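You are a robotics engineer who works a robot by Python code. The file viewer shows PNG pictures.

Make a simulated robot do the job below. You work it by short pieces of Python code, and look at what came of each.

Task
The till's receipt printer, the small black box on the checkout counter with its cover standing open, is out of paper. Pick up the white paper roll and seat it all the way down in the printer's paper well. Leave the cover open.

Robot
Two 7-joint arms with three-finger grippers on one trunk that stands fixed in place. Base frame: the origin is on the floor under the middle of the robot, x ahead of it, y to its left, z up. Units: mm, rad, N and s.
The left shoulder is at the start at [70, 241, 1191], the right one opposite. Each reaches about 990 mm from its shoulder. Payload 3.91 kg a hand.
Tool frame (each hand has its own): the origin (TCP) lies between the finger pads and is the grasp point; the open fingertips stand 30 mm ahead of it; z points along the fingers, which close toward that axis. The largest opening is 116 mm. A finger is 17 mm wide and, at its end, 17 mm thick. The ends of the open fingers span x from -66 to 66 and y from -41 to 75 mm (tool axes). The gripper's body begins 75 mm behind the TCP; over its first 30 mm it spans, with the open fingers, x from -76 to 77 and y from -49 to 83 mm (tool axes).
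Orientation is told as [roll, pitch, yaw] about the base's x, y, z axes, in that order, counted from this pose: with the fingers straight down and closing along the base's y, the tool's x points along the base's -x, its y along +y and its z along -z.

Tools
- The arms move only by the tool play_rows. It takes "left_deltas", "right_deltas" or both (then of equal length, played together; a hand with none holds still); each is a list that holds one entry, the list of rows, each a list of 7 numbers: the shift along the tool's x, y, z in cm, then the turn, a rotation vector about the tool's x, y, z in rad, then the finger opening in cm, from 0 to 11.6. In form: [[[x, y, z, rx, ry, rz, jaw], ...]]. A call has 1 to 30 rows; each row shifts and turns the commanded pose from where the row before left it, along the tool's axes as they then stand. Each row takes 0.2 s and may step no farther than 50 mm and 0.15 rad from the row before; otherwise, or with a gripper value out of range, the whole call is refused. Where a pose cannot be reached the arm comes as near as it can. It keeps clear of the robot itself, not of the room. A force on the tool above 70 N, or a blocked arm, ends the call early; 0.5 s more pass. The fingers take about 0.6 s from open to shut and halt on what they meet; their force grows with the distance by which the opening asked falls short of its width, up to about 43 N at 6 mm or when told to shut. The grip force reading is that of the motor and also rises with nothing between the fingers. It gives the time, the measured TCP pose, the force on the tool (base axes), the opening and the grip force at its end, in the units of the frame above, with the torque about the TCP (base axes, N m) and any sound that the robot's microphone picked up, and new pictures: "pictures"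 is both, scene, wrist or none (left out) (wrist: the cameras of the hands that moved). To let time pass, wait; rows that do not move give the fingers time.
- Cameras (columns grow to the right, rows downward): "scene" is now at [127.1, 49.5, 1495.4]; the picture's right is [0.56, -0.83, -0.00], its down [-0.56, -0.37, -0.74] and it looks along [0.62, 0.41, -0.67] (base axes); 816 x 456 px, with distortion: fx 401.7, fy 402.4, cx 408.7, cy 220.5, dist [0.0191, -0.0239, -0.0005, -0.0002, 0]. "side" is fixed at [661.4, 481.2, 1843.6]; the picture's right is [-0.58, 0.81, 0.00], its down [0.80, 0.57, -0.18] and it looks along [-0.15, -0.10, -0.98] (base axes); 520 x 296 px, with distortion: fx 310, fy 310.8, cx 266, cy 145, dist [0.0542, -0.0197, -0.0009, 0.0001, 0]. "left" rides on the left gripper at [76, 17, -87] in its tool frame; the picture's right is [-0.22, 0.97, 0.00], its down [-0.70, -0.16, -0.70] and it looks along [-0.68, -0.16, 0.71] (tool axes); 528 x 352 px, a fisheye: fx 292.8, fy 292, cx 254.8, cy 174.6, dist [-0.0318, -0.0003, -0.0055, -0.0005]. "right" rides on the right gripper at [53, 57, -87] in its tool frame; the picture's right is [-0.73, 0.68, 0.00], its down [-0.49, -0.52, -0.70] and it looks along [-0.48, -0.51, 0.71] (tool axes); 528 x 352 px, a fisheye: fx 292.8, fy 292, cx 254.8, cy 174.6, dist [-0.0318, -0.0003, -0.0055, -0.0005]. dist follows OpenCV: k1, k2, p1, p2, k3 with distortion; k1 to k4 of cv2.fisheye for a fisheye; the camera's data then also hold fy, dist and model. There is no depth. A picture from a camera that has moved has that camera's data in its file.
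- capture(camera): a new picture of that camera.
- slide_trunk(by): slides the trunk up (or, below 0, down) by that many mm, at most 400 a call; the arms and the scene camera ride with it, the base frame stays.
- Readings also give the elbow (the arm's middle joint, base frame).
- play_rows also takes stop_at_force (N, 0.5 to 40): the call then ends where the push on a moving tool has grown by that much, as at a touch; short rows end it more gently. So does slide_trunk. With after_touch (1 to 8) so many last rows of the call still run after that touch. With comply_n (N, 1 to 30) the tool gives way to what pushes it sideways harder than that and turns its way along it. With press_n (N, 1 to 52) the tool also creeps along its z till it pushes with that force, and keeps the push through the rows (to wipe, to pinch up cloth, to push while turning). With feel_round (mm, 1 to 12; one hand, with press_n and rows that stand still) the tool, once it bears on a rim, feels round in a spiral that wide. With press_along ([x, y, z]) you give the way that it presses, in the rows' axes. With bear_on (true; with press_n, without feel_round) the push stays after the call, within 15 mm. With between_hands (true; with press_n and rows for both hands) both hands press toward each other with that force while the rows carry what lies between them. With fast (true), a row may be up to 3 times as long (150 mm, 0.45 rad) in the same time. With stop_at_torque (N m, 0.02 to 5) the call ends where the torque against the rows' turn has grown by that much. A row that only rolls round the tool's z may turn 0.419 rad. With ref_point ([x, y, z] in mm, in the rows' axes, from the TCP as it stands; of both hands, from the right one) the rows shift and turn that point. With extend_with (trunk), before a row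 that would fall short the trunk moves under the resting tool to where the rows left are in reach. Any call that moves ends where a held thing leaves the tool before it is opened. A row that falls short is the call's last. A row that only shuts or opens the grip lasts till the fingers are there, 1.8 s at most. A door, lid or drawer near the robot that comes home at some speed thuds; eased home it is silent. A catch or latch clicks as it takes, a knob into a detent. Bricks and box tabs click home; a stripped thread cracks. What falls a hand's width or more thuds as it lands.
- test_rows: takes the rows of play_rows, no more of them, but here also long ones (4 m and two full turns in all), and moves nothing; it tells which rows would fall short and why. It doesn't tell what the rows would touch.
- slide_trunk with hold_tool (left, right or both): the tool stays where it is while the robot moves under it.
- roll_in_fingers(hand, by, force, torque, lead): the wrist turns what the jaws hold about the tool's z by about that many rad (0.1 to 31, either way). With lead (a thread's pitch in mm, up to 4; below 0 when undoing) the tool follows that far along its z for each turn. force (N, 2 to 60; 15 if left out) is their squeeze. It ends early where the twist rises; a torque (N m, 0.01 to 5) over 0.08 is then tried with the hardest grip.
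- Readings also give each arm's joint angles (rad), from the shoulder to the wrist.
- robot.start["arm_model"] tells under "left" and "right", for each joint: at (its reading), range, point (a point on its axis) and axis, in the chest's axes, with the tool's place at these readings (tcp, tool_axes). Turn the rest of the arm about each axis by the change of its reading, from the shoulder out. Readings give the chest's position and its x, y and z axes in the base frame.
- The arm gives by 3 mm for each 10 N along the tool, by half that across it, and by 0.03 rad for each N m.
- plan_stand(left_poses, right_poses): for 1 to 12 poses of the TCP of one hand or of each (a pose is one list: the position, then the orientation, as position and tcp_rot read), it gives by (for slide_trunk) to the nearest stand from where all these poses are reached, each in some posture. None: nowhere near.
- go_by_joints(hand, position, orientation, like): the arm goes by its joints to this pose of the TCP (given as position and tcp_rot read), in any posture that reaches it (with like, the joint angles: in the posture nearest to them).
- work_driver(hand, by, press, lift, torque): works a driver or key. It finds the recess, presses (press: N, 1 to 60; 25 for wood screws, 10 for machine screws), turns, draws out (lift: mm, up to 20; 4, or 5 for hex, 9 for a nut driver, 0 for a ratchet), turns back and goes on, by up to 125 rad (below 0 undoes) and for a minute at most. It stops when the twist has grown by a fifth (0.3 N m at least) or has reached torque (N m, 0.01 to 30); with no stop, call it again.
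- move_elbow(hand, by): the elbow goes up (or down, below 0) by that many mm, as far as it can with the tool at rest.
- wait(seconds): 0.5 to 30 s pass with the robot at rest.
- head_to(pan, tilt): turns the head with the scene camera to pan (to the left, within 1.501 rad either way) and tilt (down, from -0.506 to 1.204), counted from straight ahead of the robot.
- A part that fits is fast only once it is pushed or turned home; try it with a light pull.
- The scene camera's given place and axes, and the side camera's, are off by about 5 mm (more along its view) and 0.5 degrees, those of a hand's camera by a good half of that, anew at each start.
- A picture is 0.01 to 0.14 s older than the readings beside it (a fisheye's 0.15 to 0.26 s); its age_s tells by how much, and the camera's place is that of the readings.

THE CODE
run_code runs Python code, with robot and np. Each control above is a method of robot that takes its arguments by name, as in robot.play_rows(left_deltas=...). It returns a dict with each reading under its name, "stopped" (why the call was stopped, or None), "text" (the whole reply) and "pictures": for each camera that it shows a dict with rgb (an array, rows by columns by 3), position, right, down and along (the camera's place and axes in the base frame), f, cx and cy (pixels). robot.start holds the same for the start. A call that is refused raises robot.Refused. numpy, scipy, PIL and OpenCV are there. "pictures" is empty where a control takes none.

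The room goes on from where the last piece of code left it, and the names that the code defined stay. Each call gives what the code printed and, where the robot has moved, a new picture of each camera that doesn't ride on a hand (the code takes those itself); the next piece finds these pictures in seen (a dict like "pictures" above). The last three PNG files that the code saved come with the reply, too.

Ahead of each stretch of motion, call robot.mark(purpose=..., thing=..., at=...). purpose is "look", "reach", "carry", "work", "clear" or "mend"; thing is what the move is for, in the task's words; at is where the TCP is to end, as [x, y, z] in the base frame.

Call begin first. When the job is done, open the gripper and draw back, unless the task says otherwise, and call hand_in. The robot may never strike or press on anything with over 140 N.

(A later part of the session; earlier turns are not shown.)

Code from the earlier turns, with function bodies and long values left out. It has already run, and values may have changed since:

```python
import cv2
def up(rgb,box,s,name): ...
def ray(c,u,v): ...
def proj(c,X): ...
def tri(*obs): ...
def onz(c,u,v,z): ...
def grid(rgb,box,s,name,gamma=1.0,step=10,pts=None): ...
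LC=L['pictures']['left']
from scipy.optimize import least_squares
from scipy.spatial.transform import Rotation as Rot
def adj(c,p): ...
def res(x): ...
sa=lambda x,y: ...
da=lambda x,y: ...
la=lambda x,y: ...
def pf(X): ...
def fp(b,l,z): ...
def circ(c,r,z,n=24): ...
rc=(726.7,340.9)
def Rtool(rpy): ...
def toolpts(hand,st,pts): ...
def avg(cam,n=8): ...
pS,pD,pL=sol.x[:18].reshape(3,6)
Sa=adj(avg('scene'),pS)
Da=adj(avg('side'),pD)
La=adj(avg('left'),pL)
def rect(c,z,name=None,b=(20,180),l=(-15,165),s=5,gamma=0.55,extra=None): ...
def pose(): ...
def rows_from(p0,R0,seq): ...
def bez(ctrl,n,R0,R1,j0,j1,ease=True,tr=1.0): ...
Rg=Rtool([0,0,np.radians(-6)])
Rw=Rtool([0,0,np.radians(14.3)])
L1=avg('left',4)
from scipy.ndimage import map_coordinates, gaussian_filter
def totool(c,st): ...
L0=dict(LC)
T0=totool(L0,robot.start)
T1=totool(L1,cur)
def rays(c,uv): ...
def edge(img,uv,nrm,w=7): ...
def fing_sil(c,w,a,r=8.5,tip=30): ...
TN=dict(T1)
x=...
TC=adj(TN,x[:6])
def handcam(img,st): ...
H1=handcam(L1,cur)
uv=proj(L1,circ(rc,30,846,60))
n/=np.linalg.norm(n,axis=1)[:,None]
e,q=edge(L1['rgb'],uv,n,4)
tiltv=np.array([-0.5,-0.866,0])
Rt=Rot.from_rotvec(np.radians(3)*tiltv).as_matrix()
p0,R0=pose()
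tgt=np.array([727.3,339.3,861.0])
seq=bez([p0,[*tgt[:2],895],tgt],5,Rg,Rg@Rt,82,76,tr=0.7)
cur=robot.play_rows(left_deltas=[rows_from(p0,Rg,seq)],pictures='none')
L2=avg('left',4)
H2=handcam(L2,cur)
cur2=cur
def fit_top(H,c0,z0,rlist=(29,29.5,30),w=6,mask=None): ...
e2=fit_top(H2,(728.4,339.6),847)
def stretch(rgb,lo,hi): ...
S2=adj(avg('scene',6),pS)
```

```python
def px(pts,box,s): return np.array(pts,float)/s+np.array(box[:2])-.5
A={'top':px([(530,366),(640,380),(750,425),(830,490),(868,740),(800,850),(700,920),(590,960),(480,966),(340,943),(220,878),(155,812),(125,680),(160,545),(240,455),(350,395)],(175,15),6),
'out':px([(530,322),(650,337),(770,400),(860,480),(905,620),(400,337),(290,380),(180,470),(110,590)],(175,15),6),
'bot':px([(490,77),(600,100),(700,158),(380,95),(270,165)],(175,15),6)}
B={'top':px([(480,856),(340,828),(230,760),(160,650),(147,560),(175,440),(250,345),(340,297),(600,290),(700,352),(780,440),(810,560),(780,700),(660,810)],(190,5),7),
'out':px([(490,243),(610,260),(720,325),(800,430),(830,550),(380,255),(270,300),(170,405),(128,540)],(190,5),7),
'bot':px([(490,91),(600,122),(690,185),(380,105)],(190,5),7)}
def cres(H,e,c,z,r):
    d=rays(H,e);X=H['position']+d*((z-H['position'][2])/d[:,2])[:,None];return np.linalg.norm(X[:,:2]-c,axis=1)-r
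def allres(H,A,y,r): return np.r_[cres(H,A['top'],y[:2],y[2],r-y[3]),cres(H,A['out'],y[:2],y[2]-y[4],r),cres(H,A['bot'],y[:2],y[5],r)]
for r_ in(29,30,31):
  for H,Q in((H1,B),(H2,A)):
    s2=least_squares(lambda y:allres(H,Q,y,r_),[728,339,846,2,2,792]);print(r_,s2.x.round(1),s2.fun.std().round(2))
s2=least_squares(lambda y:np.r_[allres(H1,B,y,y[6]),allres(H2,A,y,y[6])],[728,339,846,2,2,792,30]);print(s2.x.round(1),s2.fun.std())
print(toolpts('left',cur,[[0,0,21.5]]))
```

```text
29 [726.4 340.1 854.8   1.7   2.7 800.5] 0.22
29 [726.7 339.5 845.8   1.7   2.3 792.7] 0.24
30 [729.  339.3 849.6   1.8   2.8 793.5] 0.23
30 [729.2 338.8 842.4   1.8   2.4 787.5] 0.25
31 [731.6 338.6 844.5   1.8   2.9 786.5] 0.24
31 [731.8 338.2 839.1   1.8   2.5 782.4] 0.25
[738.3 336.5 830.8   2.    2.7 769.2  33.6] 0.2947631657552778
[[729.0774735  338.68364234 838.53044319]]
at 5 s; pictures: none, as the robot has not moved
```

```python
r3=robot.capture(camera='left');print({k:v for k,v in r3.items() if k!='pictures'})
L3=avg('left',6)
print(L1['position'],L2['position'],L3['position'],L3['age_s'])
print(np.abs(L3['rgb']-L2['rgb']).mean())
grid(stretch(L3['rgb'],100,220),(175,15,345,195),6,'a.png',1,step=10,pts=np.vstack(list(A.values())))
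grid(L3['rgb'],(0,0,528,352),2,'b.png',1,step=50,pts=np.vstack([fing_sil(TC,76.1,a,x[6])[0] for a in(90,210,330)]))
```

```text
{'stopped': None, 'text': 'taken', 'taken': ''}
[ 650.7  364.9 1004.4] [647.8 361.7 943.1] [647.8 361.7 943.1] 0.209
0.72146904
at 5 s; pictures: a.png, b.png
```

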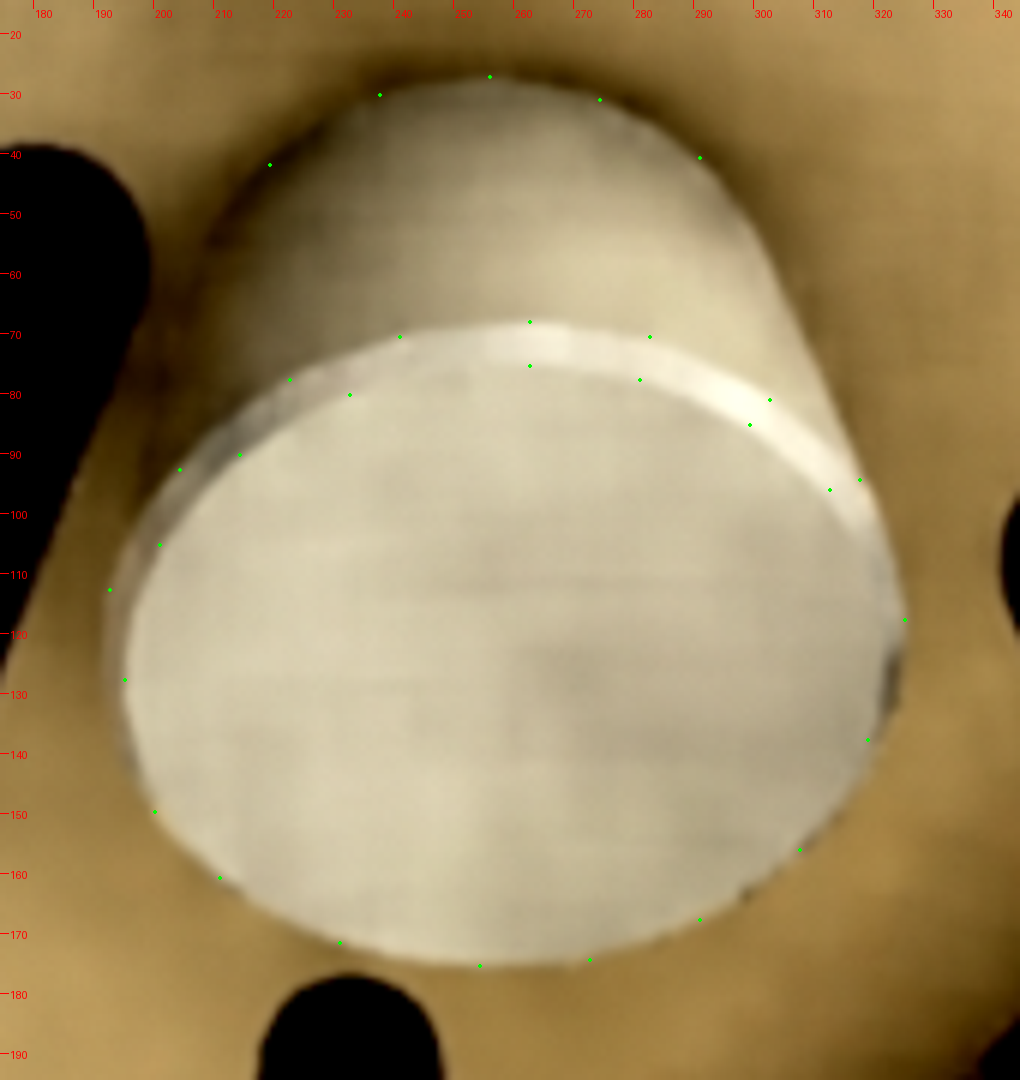

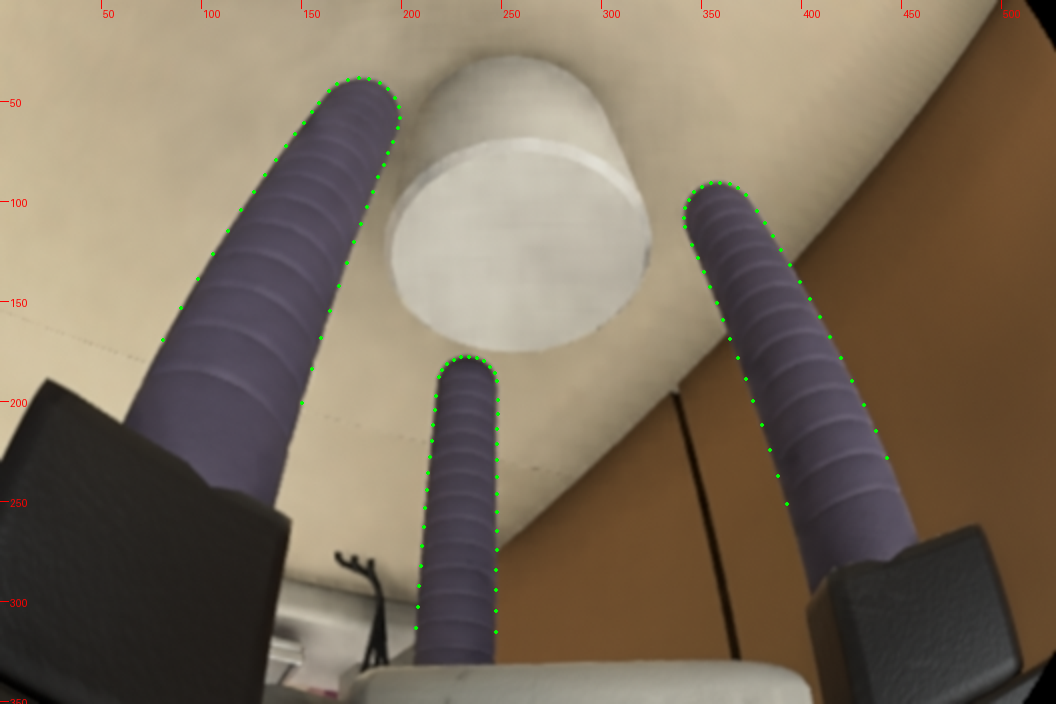

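```python
Rc=Rg@Rt
p0,_=pose()
robot.mark(purpose='reach',thing='white paper roll',at=[728,338.5,856])
seq=[(p0+[0,0,-3],Rc,70),(p0+[-0.3,0.2,-4.2],Rc,64),(p0+[-0.3,0.2,-4.2],Rc,53)]
cur=robot.play_rows(left_deltas=[rows_from(p0,Rc,seq)],pictures='none')
print(cur['text'])
L4=avg('left',6);H4=handcam(L4,cur);cur4=cur
grid(stretch(L4['rgb'],60,220),(165,15,355,205),6,'a.png',1,step=10)
```

```text
time: 6.7
left_position: [727.3, 337.8, 855.6]
left_tcp_rot: [0.023, -0.045, -0.105]
left_contact_force: [1.2, -0.1, 1.4]
left_torque: [0.04, -0.02, -0.03]
left_width: 58.7
left_finger_force: 41.7
left_joint angles: [2.002, -0.075, -0.349, 1.234, 0.719, -0.93, -0.265]
left_elbow: [421.4, 223.8, 1319.1]
right_position: [434.7, 17.0, 1084.5]
right_tcp_rot: [-0.002, 0.002, 0.0]
right_contact_force: [0.3, 0.0, 0.6]
right_torque: [0.0, -0.01, 0.04]
right_width: 115.9
right_finger_force: 0.0
right_joint angles: [2.169, 0.417, 1.309, 2.025, 1.587, 1.613, -2.145]
right_elbow: [368.3, -363.3, 1381.9]
left joints allow a turn about the tool's z of: [3.665, -3.316]
trunk travel left (down, up): [-728.0, 112.0]
chest position: [5.8, 1.3, 1191.4]
chest axes: [[1.0, 0.0, -0.0045], [0.0, 1.0, -0.0004], [0.0045, 0.0004, 1.0]]
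head pan, tilt: [0.588, 0.731]
at 7 s; pictures: scene, side, a.png
```

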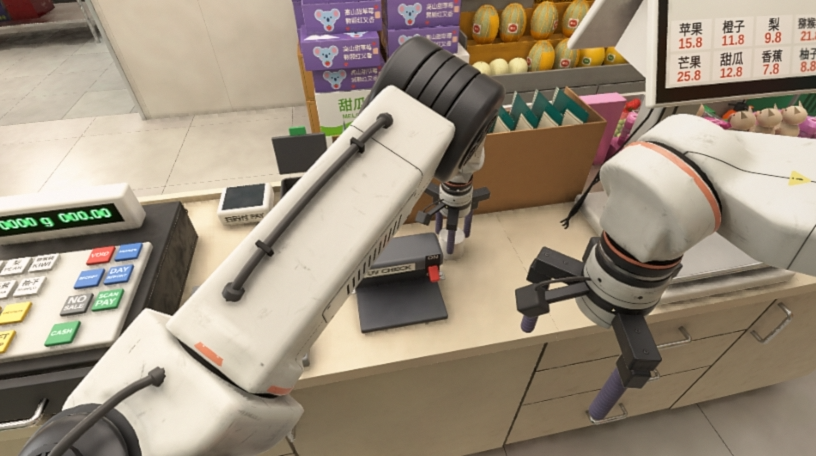

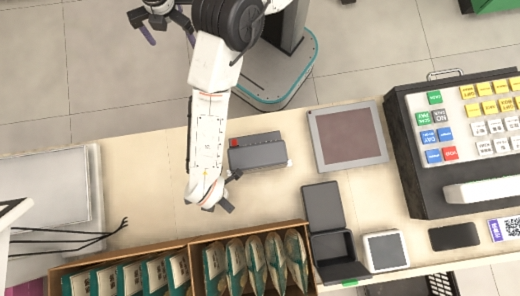

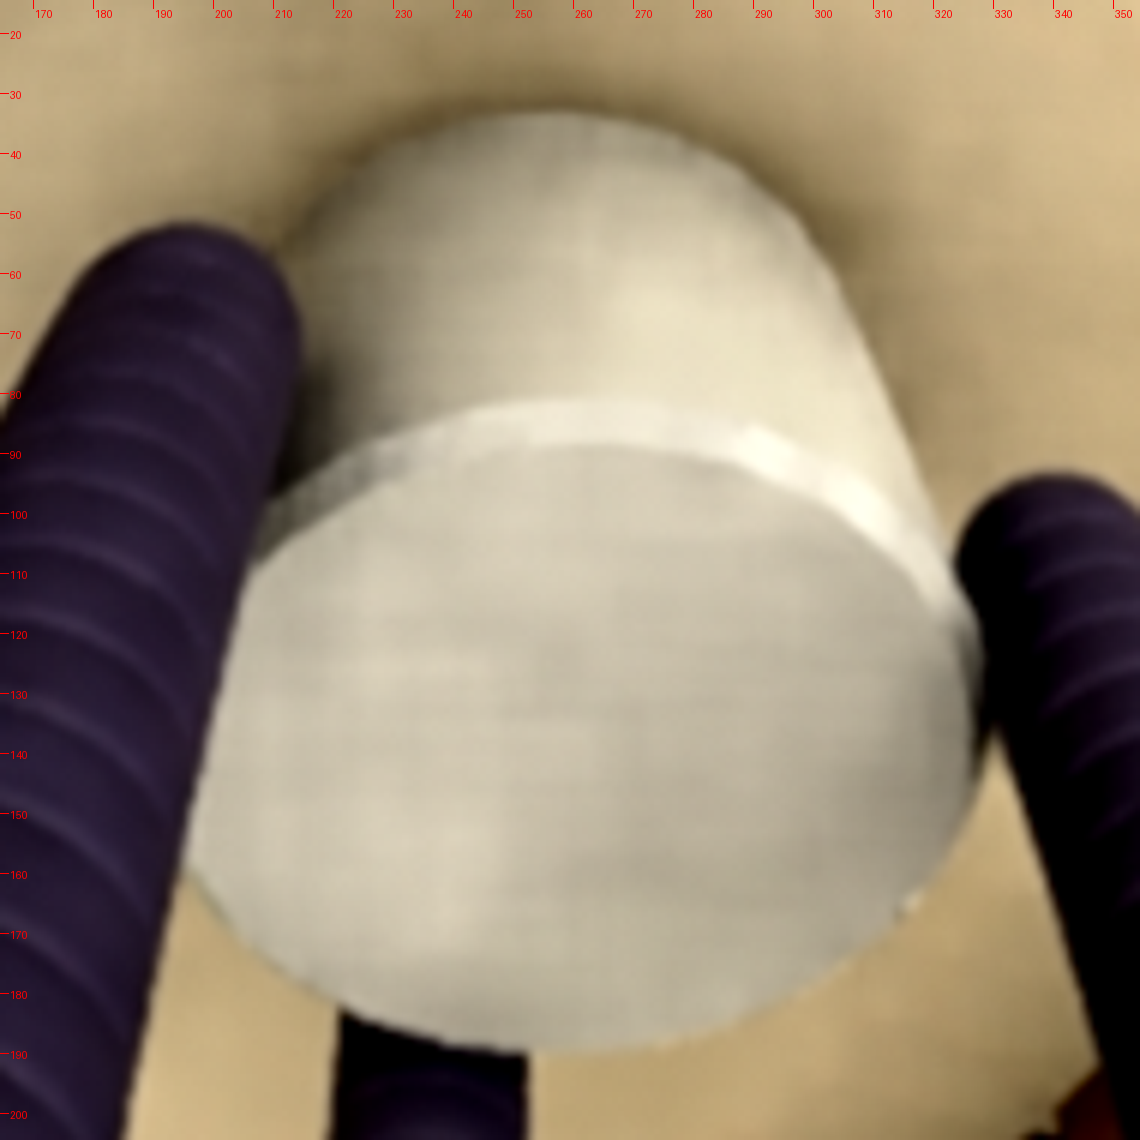

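```python
A4={'top':px([(580,445),(700,458),(800,495),(880,550),(945,630),(975,760),(930,880),(830,975),(700,1035),(570,1052),(440,1042),(340,1008),(250,945),(200,880),(270,555),(360,495),(470,457)],(165,15),6),
'out':px([(580,398),(700,412),(800,447),(890,510),(965,600),(470,410),(370,442),(290,490)],(165,15),6),
'bot':px([(550,111),(660,128),(750,178),(450,123),(360,168)],(165,15),6)}
def roll_fit(Q,h=55):
    def f(y):
        ax=np.array([y[3],y[4],1]);ax/=np.linalg.norm(ax);out=[]
        for k,dz,r in(('top',0,28.2),('out',2.4,30),('bot',h,30)):
            c=y[:3]+dz*ax;d=rays(TC,Q[k]);X=TC['position']+d*(((c-TC['position'])@ax)/(d@ax))[:,None]
            out+=list(np.linalg.norm(X-c,axis=1)-r)
        return np.array(out)
    s2=least_squares(f,[0,0,15,0,0],x_scale='jac');return s2.x,s2.fun.std()
for h in(54,55,56):
  for Q,s_t in((A,cur2),(A4,cur4)):
    y,e=roll_fit(Q,h);print(h,y.round(3),round(e,2),(Rtool(s_t['left_tcp_rot'])@[y[3],y[4],1]).round(3))
# packets tops nearest to printer
print(tri((Sa,344.2,119.5),(La,250+522/4-.5,1023/4-.5)),pf(tri((Sa,344.2,119.5),(La,815/2-.5,557/2-.5))[0]),tri((Sa,344.2,119.5),(La,815/2-.5,557/2-.5))[1])
grid(La['rgb'],(230,130,460,352),4,'a.png',1)
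grid(Da['rgb'],(265,215,335,296),10,'b.png',1)
grid(Sa['rgb'],(325,105,400,175),10,'c.png',1)
```

```text
54 [-0.193  0.271 17.39   0.051 -0.02 ] 0.25 [-0.002  0.003 -1.001]
54 [-1.088  0.127  8.052  0.061 -0.011] 0.14 [-0.015  0.013 -1.002]
55 [-0.314  0.242 17.592  0.046 -0.02 ] 0.24 [ 0.002  0.003 -1.001]
55 [-1.265  0.117  8.299  0.057 -0.012] 0.13 [-0.01   0.012 -1.002]
56 [-0.43   0.213 17.786  0.042 -0.02 ] 0.24 [ 0.006  0.002 -1.001]
56 [-1.435  0.107  8.537  0.052 -0.014] 0.12 [-0.006  0.01  -1.001]
(array([ 742.1,  657.4, 1007.8]), [24.0, 24.0]) [ 169.6  -36.4 1008.8] [1.7, 1.7]
at 7 s; pictures: a.png, b.png, c.png
```

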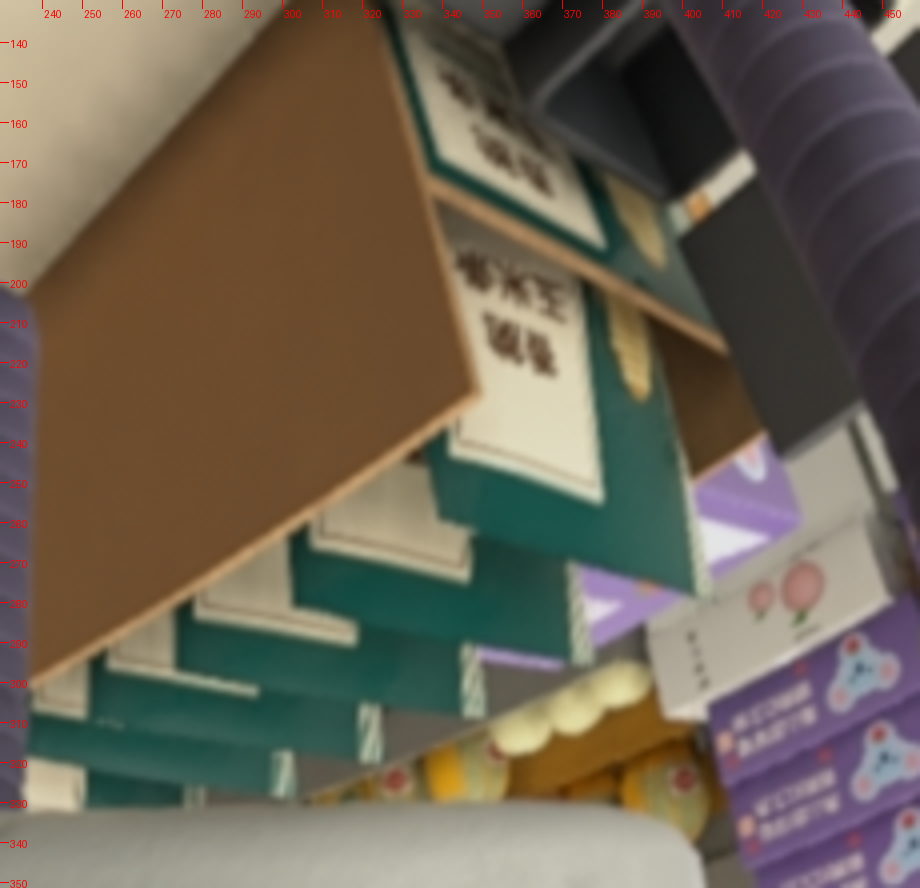

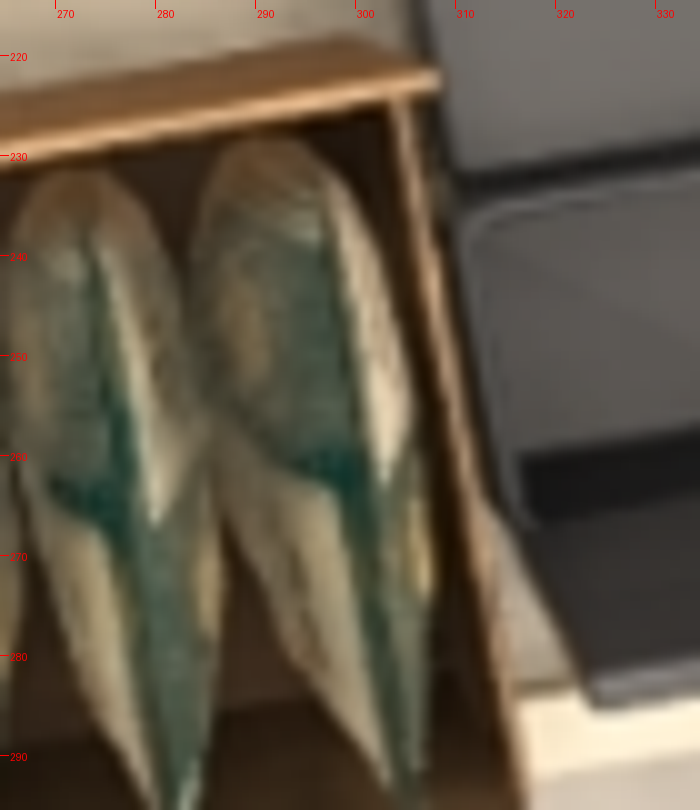

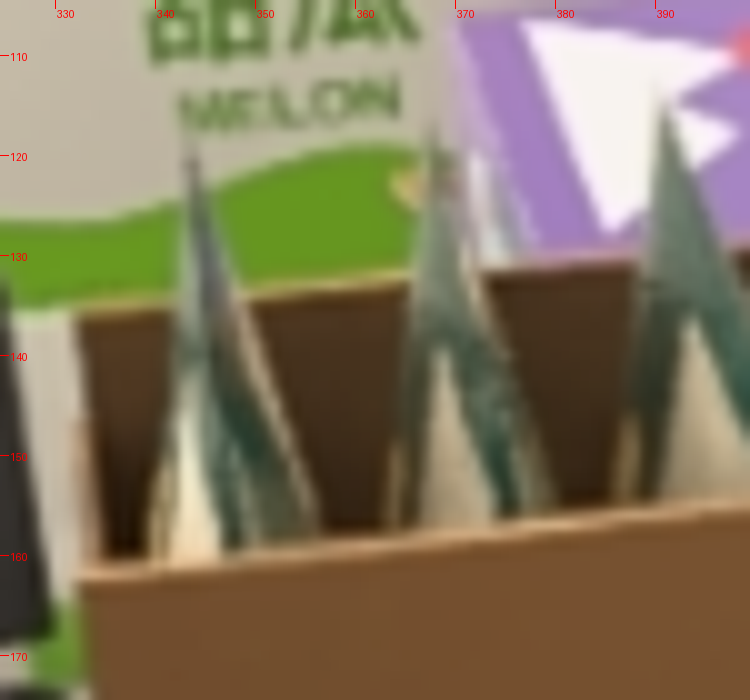

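```python
p0,_=pose();Rf=Rw@Rt
ctrl=[p0,p0+[0,0,130],fp(-100,-245,1030),fp(-150,20,1020),fp(-110,125,1010),fp(70,82,1020),fp(99,82,965)]
seq=bez(ctrl,22,Rc,Rf,53,53,tr=0.75)
def boxd(q,lo,hi): return np.linalg.norm(np.maximum(0,np.maximum(np.array(lo)-q,q-np.array(hi))))
body=[]
for a in(90,210,330):
    u=np.array([np.cos(np.radians(a)),np.sin(np.radians(a)),0]);s=np.cross([0,0,1],u)
    for z in range(-60,31,10): body.append(47*u+[0,0,z])
    for sg in(1,-1):
        body+= [78*u+sg*11*s+[0,0,-83],78*u+sg*11*s+[0,0,-103],56*u+sg*9*s+[0,0,-60]]
for t in np.linspace(0,6.28,12): body.append([30*np.cos(t),30*np.sin(t),66])
body+=[[90,8,-76],[85,32,-76],[108,12,-92],[102,36,-92]];body=np.array(body)
for q,Q,j in seq:
    W=[pf(w) for w in q+body@Q.T]
    print(pf(q),'uv',round(min(boxd(w,(-260,-200,790),(-170,-15,923)) for w in W)),'carton',round(min(boxd(w,(-2,-700,790),(200,2,1012)) for w in W)))
rows2=rows_from(p0,Rc,seq+[seq[-1]])
print(max(np.linalg.norm(r[:3]) for r in rows2),robot.test_rows(left_deltas=[rows2])['text'])
```

```text
[-117.1 -254.1  864.9] uv 14 carton 53
[-117.  -253.8  879.2] uv 28 carton 53
[-116.6 -252.7  897.8] uv 38 carton 53
[-116.  -249.   920.2] uv 36 carton 53
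[-115.4 -239.7  944.6] uv 29 carton 57
[-115.2 -221.5  967.1] uv 19 carton 68
[-115.3 -195.1  984.3] uv 29 carton 79
[-115.  -163.7  996.2] uv 29 carton 80
[-113.7 -129.6 1004.2] uv 33 carton 79
[-110.5  -94.  1009.3] uv 38 carton 76
[-104.8  -58.1 1012.4] uv 45 carton 70
[ -95.5  -22.7 1013.9] uv 53 carton 61
[ -81.6   10.5 1014. ] uv 71 carton 48
[ -62.    39.5 1012.8] uv 97 carton 36
[ -37.2   61.8 1010.3] uv 128 carton 22
[  -9.2   76.  1006.7] uv 156 carton 33
[  18.6   83.  1002.1] uv 180 carton 40
[ 44.   85.3 996.3] uv 200 carton 42
[ 65.5  84.8 989.3] uv 217 carton 42
[ 82.3  83.5 981.2] uv 231 carton 41
[ 93.5  82.3 972.5] uv 238 carton 35
[ 99.  82. 965.] uv 239 carton 30
3.6551890418554276 every row is in reach
at 7 s; pictures: scene, side
```

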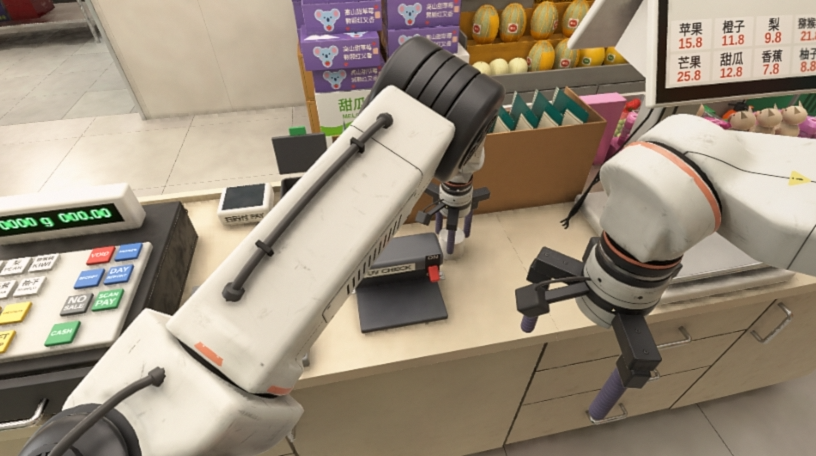

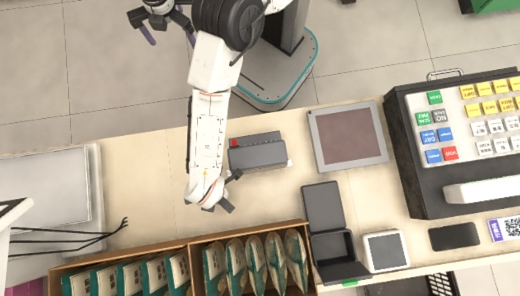

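```python
ctrl=[p0,p0+[0,0,130],fp(-70,-245,1030),fp(-150,40,1020),fp(-110,145,1010),fp(65,84,1020),fp(93,82,960)]
seq=bez(ctrl,22,Rc,Rf,53,53,tr=0.75)
cl=np.array([[min(boxd(pf(w),(-260,-200,790),(-170,-15,923)) for w in q+body@Q.T),min(boxd(pf(w),(-2,-700,790),(200,2,1012)) for w in q+body@Q.T)] for q,Q,j in seq]);print(cl.round().T)
assert cl[1:].min()>20
robot.mark(purpose='carry',thing='white paper roll',at=[float(v) for v in fp(100,82,862).round(1)])
cur=robot.play_rows(left_deltas=[rows_from(p0,Rc,seq+[seq[-1]]*2)],pictures='none')
print(cur['text'],pf(cur['left_position']))
L5=avg('left',8);H5=handcam(L5,cur);cur5=cur
grid(L5['rgb'],(0,0,528,352),3,'a.png',0.6,step=20)
```

```text
[[ 14.  28.  38.  37.  30.  23.  34.  39.  41.  45.  50.  56.  72.  97.
  129. 157. 180. 199. 215. 226. 232. 231.]
 [ 52.  52.  52.  51.  52.  62.  70.  70.  69.  68.  64.  58.  47.  39.
   31.  42.  47.  47.  45.  40.  32.  28.]]
time: 9.0
left_position: [653.8, 432.5, 1000.3]
left_tcp_rot: [0.026, -0.044, 0.065]
left_contact_force: [-0.6, -1.3, -0.5]
left_torque: [0.01, 0.01, 0.04]
left_width: 53.2
left_finger_force: 0.0
left_joint angles: [2.353, -0.012, -0.469, 1.506, 0.7, -1.045, -0.244]
left_elbow: [354.8, 251.6, 1432.5]
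right_position: [434.0, 17.1, 1084.3]
right_tcp_rot: [-0.002, 0.004, 0.0]
right_contact_force: [-0.2, -0.1, 0.4]
right_torque: [-0.01, 0.01, -0.01]
right_width: 115.9
right_finger_force: 0.1
right_joint angles: [2.169, 0.417, 1.309, 2.023, 1.587, 1.613, -2.147]
right_elbow: [368.3, -363.3, 1381.9]
left joints allow a turn about the tool's z of: [3.84, -3.316]
trunk travel left (down, up): [-728.0, 112.0]
chest position: [5.8, 1.2, 1190.9]
chest axes: [[1.0, -0.0001, -0.0046], [0.0001, 1.0, -0.0003], [0.0046, 0.0003, 1.0]]
head pan, tilt: [0.588, 0.731]
stopped in row 9 (left hand): the held thing left the tool; the commanded pose is now the measured one [-103.6 -135.  1000.3]
at 9 s; pictures: scene, side, a.png
```

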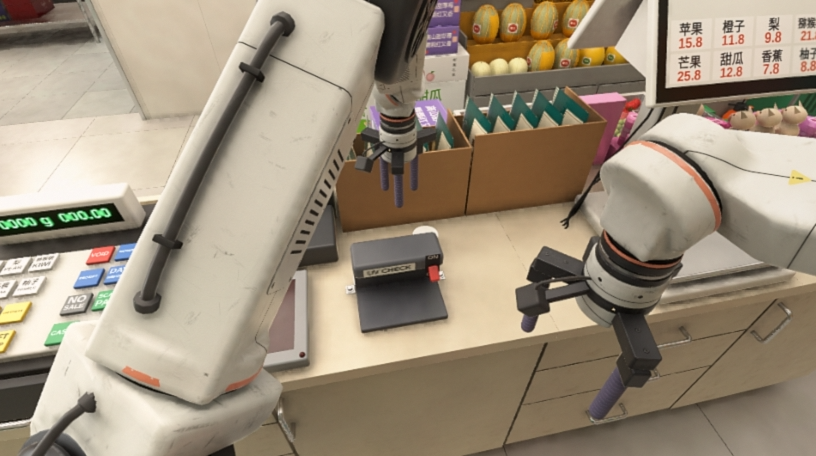

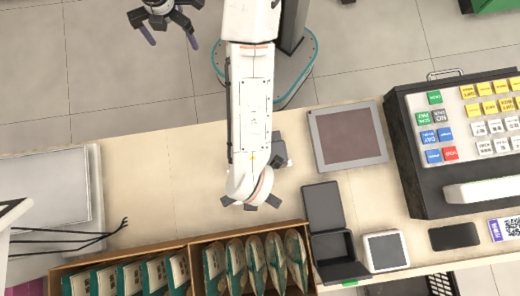

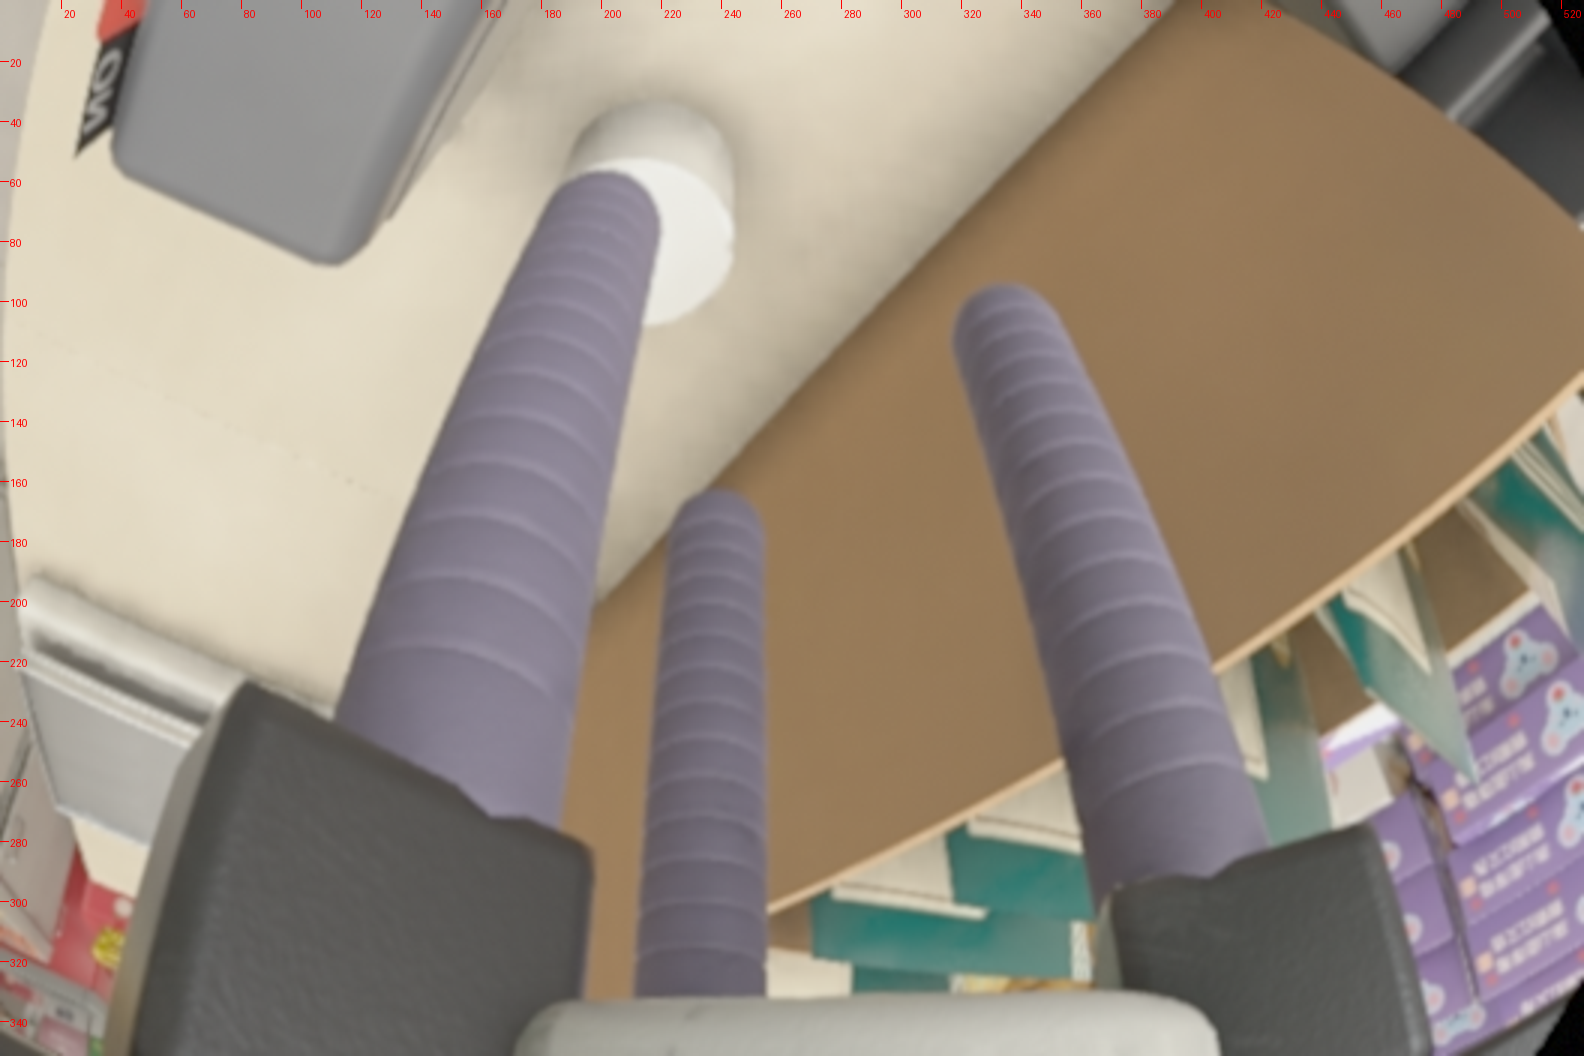

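```python
L6=avg('left',8);H6=handcam(L6,cur)
print(np.abs(L6['rgb']-L5['rgb']).mean(),L6['position'],H6['position'])
S6=adj(avg('scene',6),pS);D6=adj(avg('side',4),pD)
grid(stretch(L6['rgb'],120,245),(175,20,260,120),10,'a.png',1)
grid(S6['rgb'],(335,205,485,345),7,'b.png',0.8)
print(pf(onz(H6,215,80,848)),onz(H6,215,80,848))
```

```text
3.6638045 [ 572.7  441.1 1085.1] [ 575.2033773   439.9308978  1083.42987108]
[-101.8 -189.9  848. ] [693.5 394.5 848. ]
at 9 s; pictures: a.png, b.png
```

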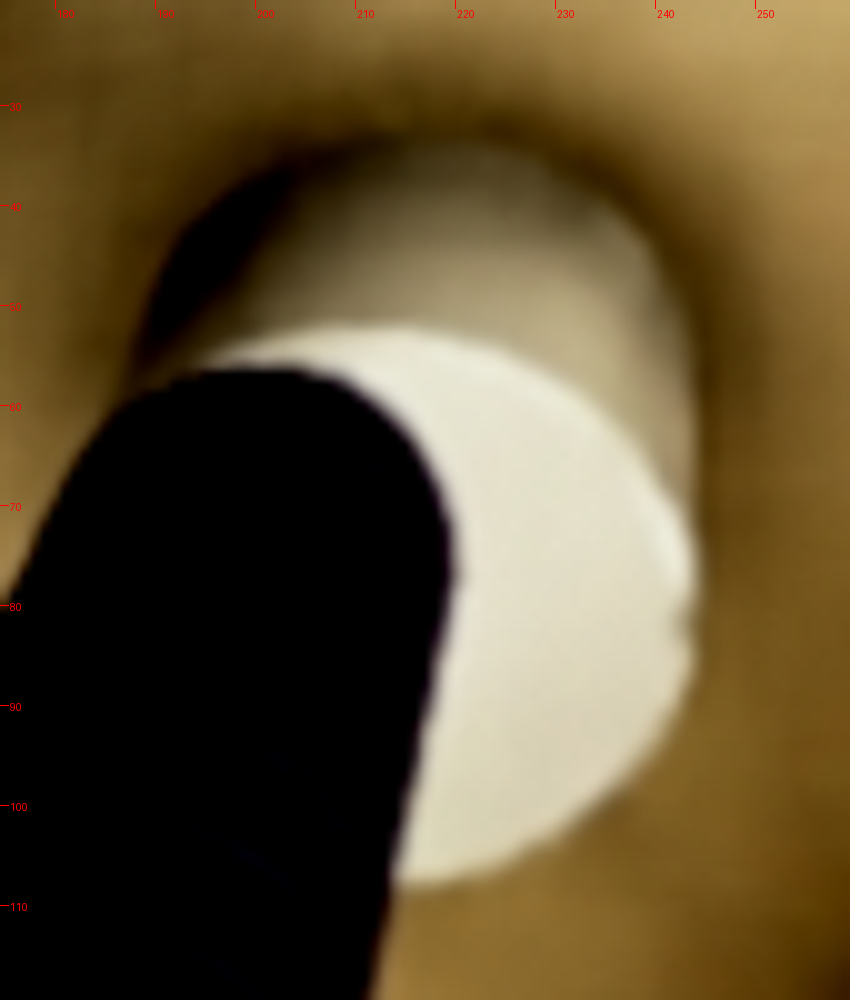

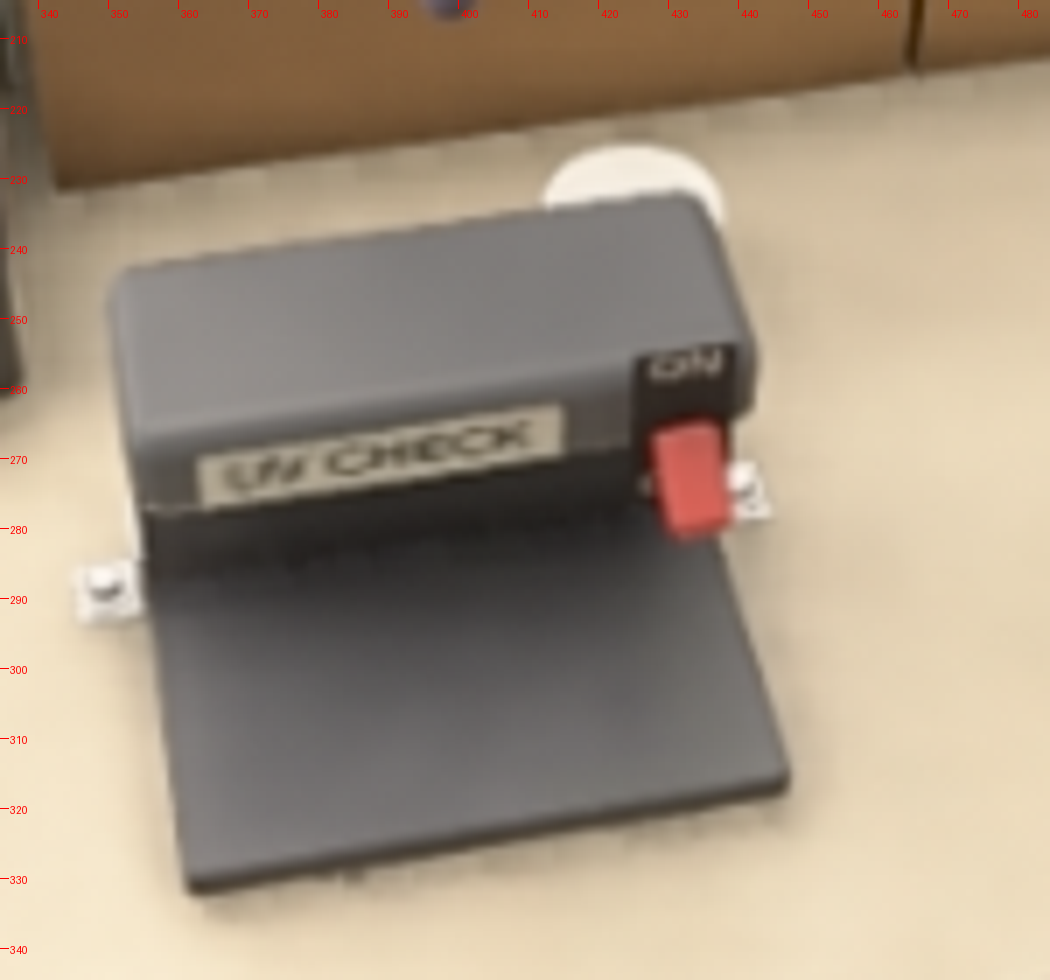

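```python
B6={'out':px([(230,349),(300,330),(380,324),(500,348),(600,405),(670,485),(697,570)],(175,20),10),
'top':px([(690,670),(650,760),(560,832),(480,872),(410,885)],(175,20),10),
'bot':px([(440,138),(560,170),(650,245),(330,148)],(175,20),10)}
s2=least_squares(lambda y:allres(H6,B6,[y[0],y[1],y[2],1.8,2.4,y[2]-55],30),[693,394,848]);print(s2.x,s2.fun.std())
s3=least_squares(lambda y:allres(H6,B6,[y[0],y[1],847.5,1.8,2.4,792.5],30),[693,394]);print(s3.x,s3.fun.std())
print(onz(S6,335+633/7-.5,234.1,846))
rc2=s3.x
p0,R0=pose();Rg2=Rtool([0,0,np.radians(-42)])
seq=bez([p0,[*rc2,1000],[*rc2,960],[*rc2,895]],10,R0,Rg2,53,80,tr=0.95)
print([round(min(boxd(pf(w),(-260,-200,790),(-170,-15,923)) for w in q+body@Q.T)) for q,Q,j in seq+[(np.array([*rc2,845]),Rg2,0)]])
print([round(min(boxd(pf(w),(-2,-700,790),(200,2,1012)) for w in q+body@Q.T)) for q,Q,j in seq+[(np.array([*rc2,845]),Rg2,0)]])
rows3=rows_from(p0,R0,seq+[seq[-1]]);print(max(np.linalg.norm(r[3:6]) for r in rows3))
robot.mark(purpose='mend',thing='white paper roll',at=[float(rc2[0]),float(rc2[1]),845.])
cur=robot.play_rows(left_deltas=[rows3],pictures='none')
print(cur['text'])
L7=avg('left',6);H7=handcam(L7,cur);cur7=cur
grid(stretch(L7['rgb'],90,235),(175,5,345,175),6,'a.png',1,pts=proj(H7,np.r_[circ(rc2,28.2,847.5),circ(rc2,30,792.5)]))
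```

```text
[695.56911195 391.14924282 848.09563042] 0.3197312210426434
[695.83946612 391.12172148] 0.3225352260161708
[692.3 392.4 846. ]
[41, 41, 40, 39, 31, 33, 36, 39, 38, 38, 16]
[68, 66, 63, 59, 46, 30, 23, 22, 22, 22, 22]
0.11454711694320377
time: 11.7
left_position: [695.1, 392.0, 895.0]
left_tcp_rot: [-0.001, 0.0, -0.732]
left_contact_force: [-0.2, -0.3, 0.4]
left_torque: [0.01, 0.03, -0.03]
left_width: 80.6
left_finger_force: 0.0
left_joint angles: [2.131, 0.086, -0.271, 1.312, 0.511, -0.979, -0.859]
left_elbow: [397.5, 280.6, 1357.8]
right_position: [433.5, 17.5, 1084.6]
right_tcp_rot: [-0.002, 0.002, 0.0]
right_contact_force: [0.5, -0.2, 0.3]
right_torque: [-0.02, -0.01, -0.07]
right_width: 115.9
right_finger_force: 0.0
right_joint angles: [2.171, 0.417, 1.309, 2.023, 1.587, 1.613, -2.147]
right_elbow: [368.3, -363.3, 1381.9]
left joints allow a turn about the tool's z of: [2.967, -4.014]
trunk travel left (down, up): [-728.0, 112.0]
chest position: [5.7, 0.7, 1189.7]
chest axes: [[1.0, 0.0, -0.0045], [0.0, 1.0, -0.0007], [0.0045, 0.0007, 1.0]]
head pan, tilt: [0.588, 0.731]
at 12 s; pictures: scene, side, a.png
```

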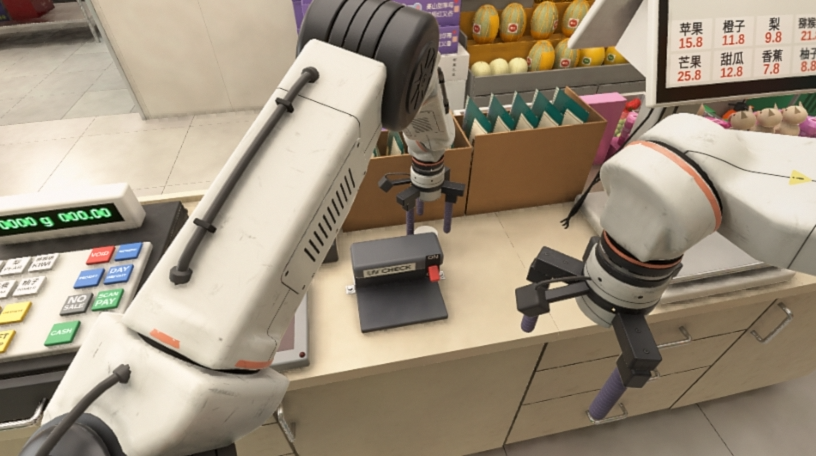

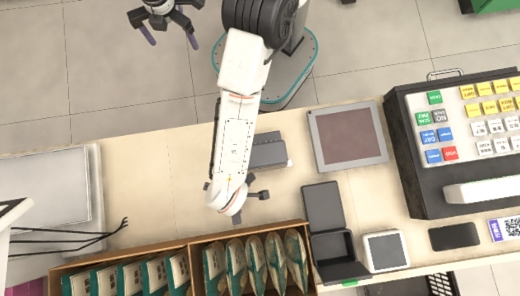

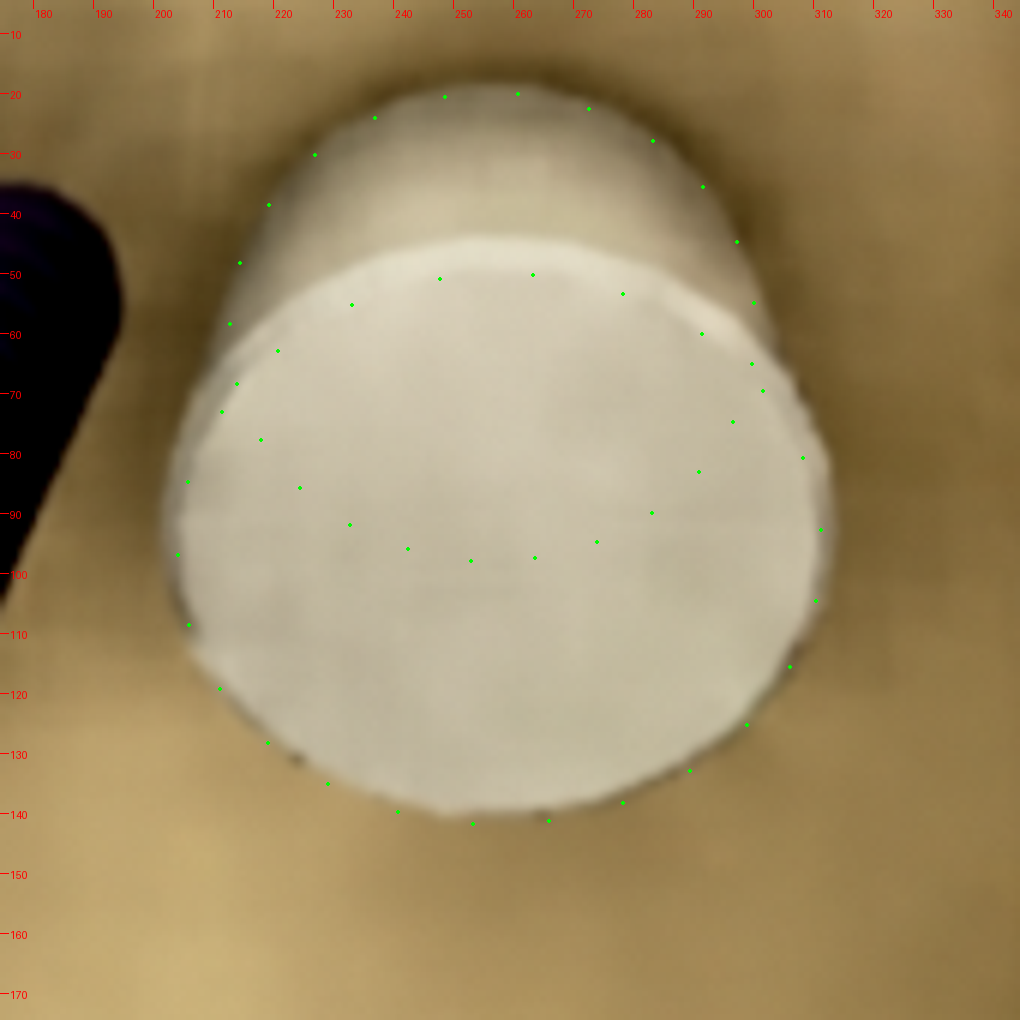

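```python
p0,_=pose();tgt=np.array([695.3,391.9,842.5])
seq=bez([p0,tgt],4,Rg2,Rg2,80,74)+[(tgt,Rg2,45)]+[(tgt,Rg2,45)]
cur=robot.play_rows(left_deltas=[rows_from(p0,Rg2,seq)],pictures='none')
print(cur['text'])
L8=avg('left',6);cur8=cur
def rollpts(y,h=55):
    ax=np.array([y[3],y[4],1]);ax/=np.linalg.norm(ax);e1=np.cross([0,1,0],ax);e1/=np.linalg.norm(e1);e2=np.cross(ax,e1)
    t=np.linspace(0,2*np.pi,36,endpoint=False)[:,None];c=np.cos(t)*e1+np.sin(t)*e2
    return np.r_[np.array(y[:3])+28.2*c,np.array(y[:3])+h*ax+30*c]
grid(stretch(L8['rgb'],60,220),(165,15,365,235),5,'a.png',1,step=10,pts=proj(TC,rollpts([0,0,-5,0,0])))
```

```text
time: 13.6
left_position: [695.1, 389.6, 842.6]
left_tcp_rot: [0.0, 0.0, -0.732]
left_contact_force: [0.6, 0.0, 1.7]
left_mean force: [0.43, 0.46, 0.89]
left_torque: [0.01, 0.03, 0.0]
left_width: 58.3
left_finger_force: 42.8
left_joint angles: [2.035, 0.101, -0.25, 1.278, 0.494, -0.901, -0.883]
left_elbow: [414.7, 284.4, 1327.5]
right_position: [434.3, 17.2, 1084.7]
right_tcp_rot: [-0.002, 0.002, 0.0]
right_contact_force: [1.1, -1.1, -0.1]
right_mean force: [0.0, -0.16, -0.07]
right_torque: [0.01, -0.03, 0.01]
right_width: 115.9
right_finger_force: 0.1
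right_joint angles: [2.171, 0.417, 1.309, 2.023, 1.587, 1.613, -2.145]
right_elbow: [368.3, -363.3, 1381.9]
left joints allow a turn about the tool's z of: [2.967, -4.189]
trunk travel left (down, up): [-728.0, 112.0]
chest position: [5.6, 0.6, 1189.7]
chest axes: [[1.0, 0.0, -0.0044], [0.0, 1.0, -0.0007], [0.0044, 0.0007, 1.0]]
head pan, tilt: [0.588, 0.731]
Traceback (most recent call last):
  File "code22", line 11, in <module>
    grid(stretch(L8['rgb'],60,220),(165,15,365,235),5,'a.png',1,step=10,pts=proj(TC,rollpts([0,0,-5,0,0])))
                                                                                    ~~~~~~~^^^^^^^^^^^^^^
  File "code22", line 8, in rollpts
    ax=np.array([y[3],y[4],1]);ax/=np.linalg.norm(ax);e1=np.cross([0,1,0],ax);e1/=np.linalg.norm(e1);e2=np.cross(ax,e1)
                               ^^^^^^^^^^^^^^^^^^^^^^
numpy._core._exceptions._UFuncOutputCastingError: Cannot cast ufunc 'divide' output from dtype('float64') to dtype('int64') with casting rule 'same_kind'
at 14 s; pictures: scene, side
```

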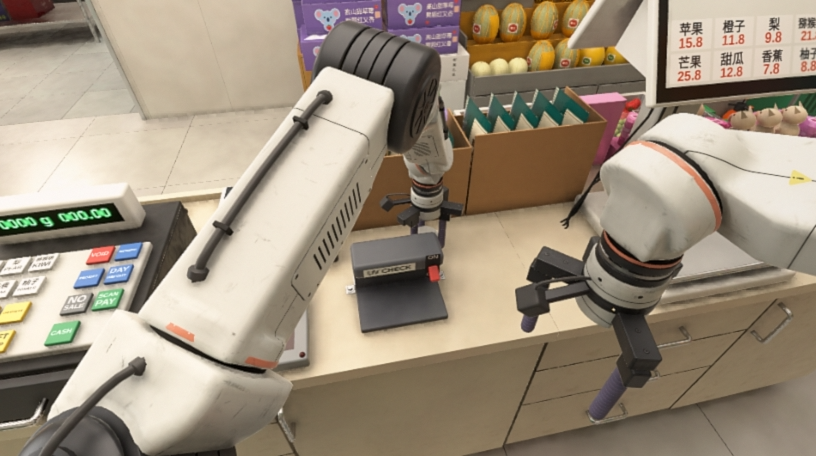

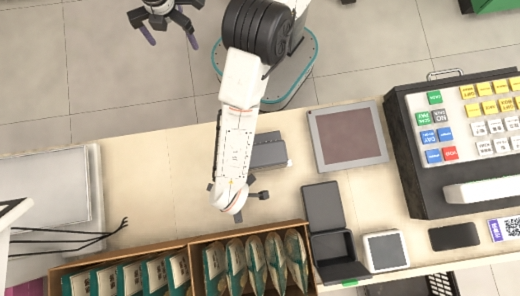

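```python
grid(stretch(L8['rgb'],60,220),(165,15,365,235),4,'a.png',1,step=10,pts=proj(TC,rollpts([0,0,-5.,0.,0.])))
p0,_=pose()
robot.mark(purpose='carry',thing='white paper roll',at=[float(v) for v in fp(100,82,852).round(1)])
seq=bez([p0,p0+[0,0,35]],4,Rg2,Rg2,45,45);seq+=[seq[-1]]
cur=robot.play_rows(left_deltas=[rows_from(p0,Rg2,seq)],pictures='none')
print(cur['text'])
L9=avg('left',6);cur9=cur
grid(stretch(L9['rgb'],60,220),(165,15,365,235),4,'b.png',1,step=10,pts=proj(TC,rollpts([0,0,-5.,0.,0.])))
```

```text
time: 14.9
left_position: [695.7, 390.7, 878.1]
left_tcp_rot: [0.0, 0.0, -0.732]
left_contact_force: [-0.8, -0.7, -0.9]
left_torque: [0.02, -0.01, -0.01]
left_width: 58.3
left_finger_force: 43.4
left_joint angles: [2.101, 0.096, -0.255, 1.302, 0.489, -0.949, -0.857]
left_elbow: [401.5, 285.5, 1347.4]
right_position: [434.4, 17.2, 1084.6]
right_tcp_rot: [-0.002, 0.004, 0.0]
right_contact_force: [-0.3, 0.9, -0.4]
right_torque: [0.0, 0.03, 0.01]
right_width: 115.9
right_finger_force: 0.1
right_joint angles: [2.171, 0.417, 1.309, 2.023, 1.587, 1.613, -2.147]
right_elbow: [368.3, -363.3, 1381.9]
left joints allow a turn about the tool's z of: [2.967, -4.014]
trunk travel left (down, up): [-728.0, 112.0]
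chest position: [5.8, 0.7, 1189.7]
chest axes: [[1.0, 0.0, -0.0046], [0.0, 1.0, -0.0008], [0.0046, 0.0008, 1.0]]
head pan, tilt: [0.588, 0.731]
at 15 s; pictures: scene, side, a.png, b.png
```

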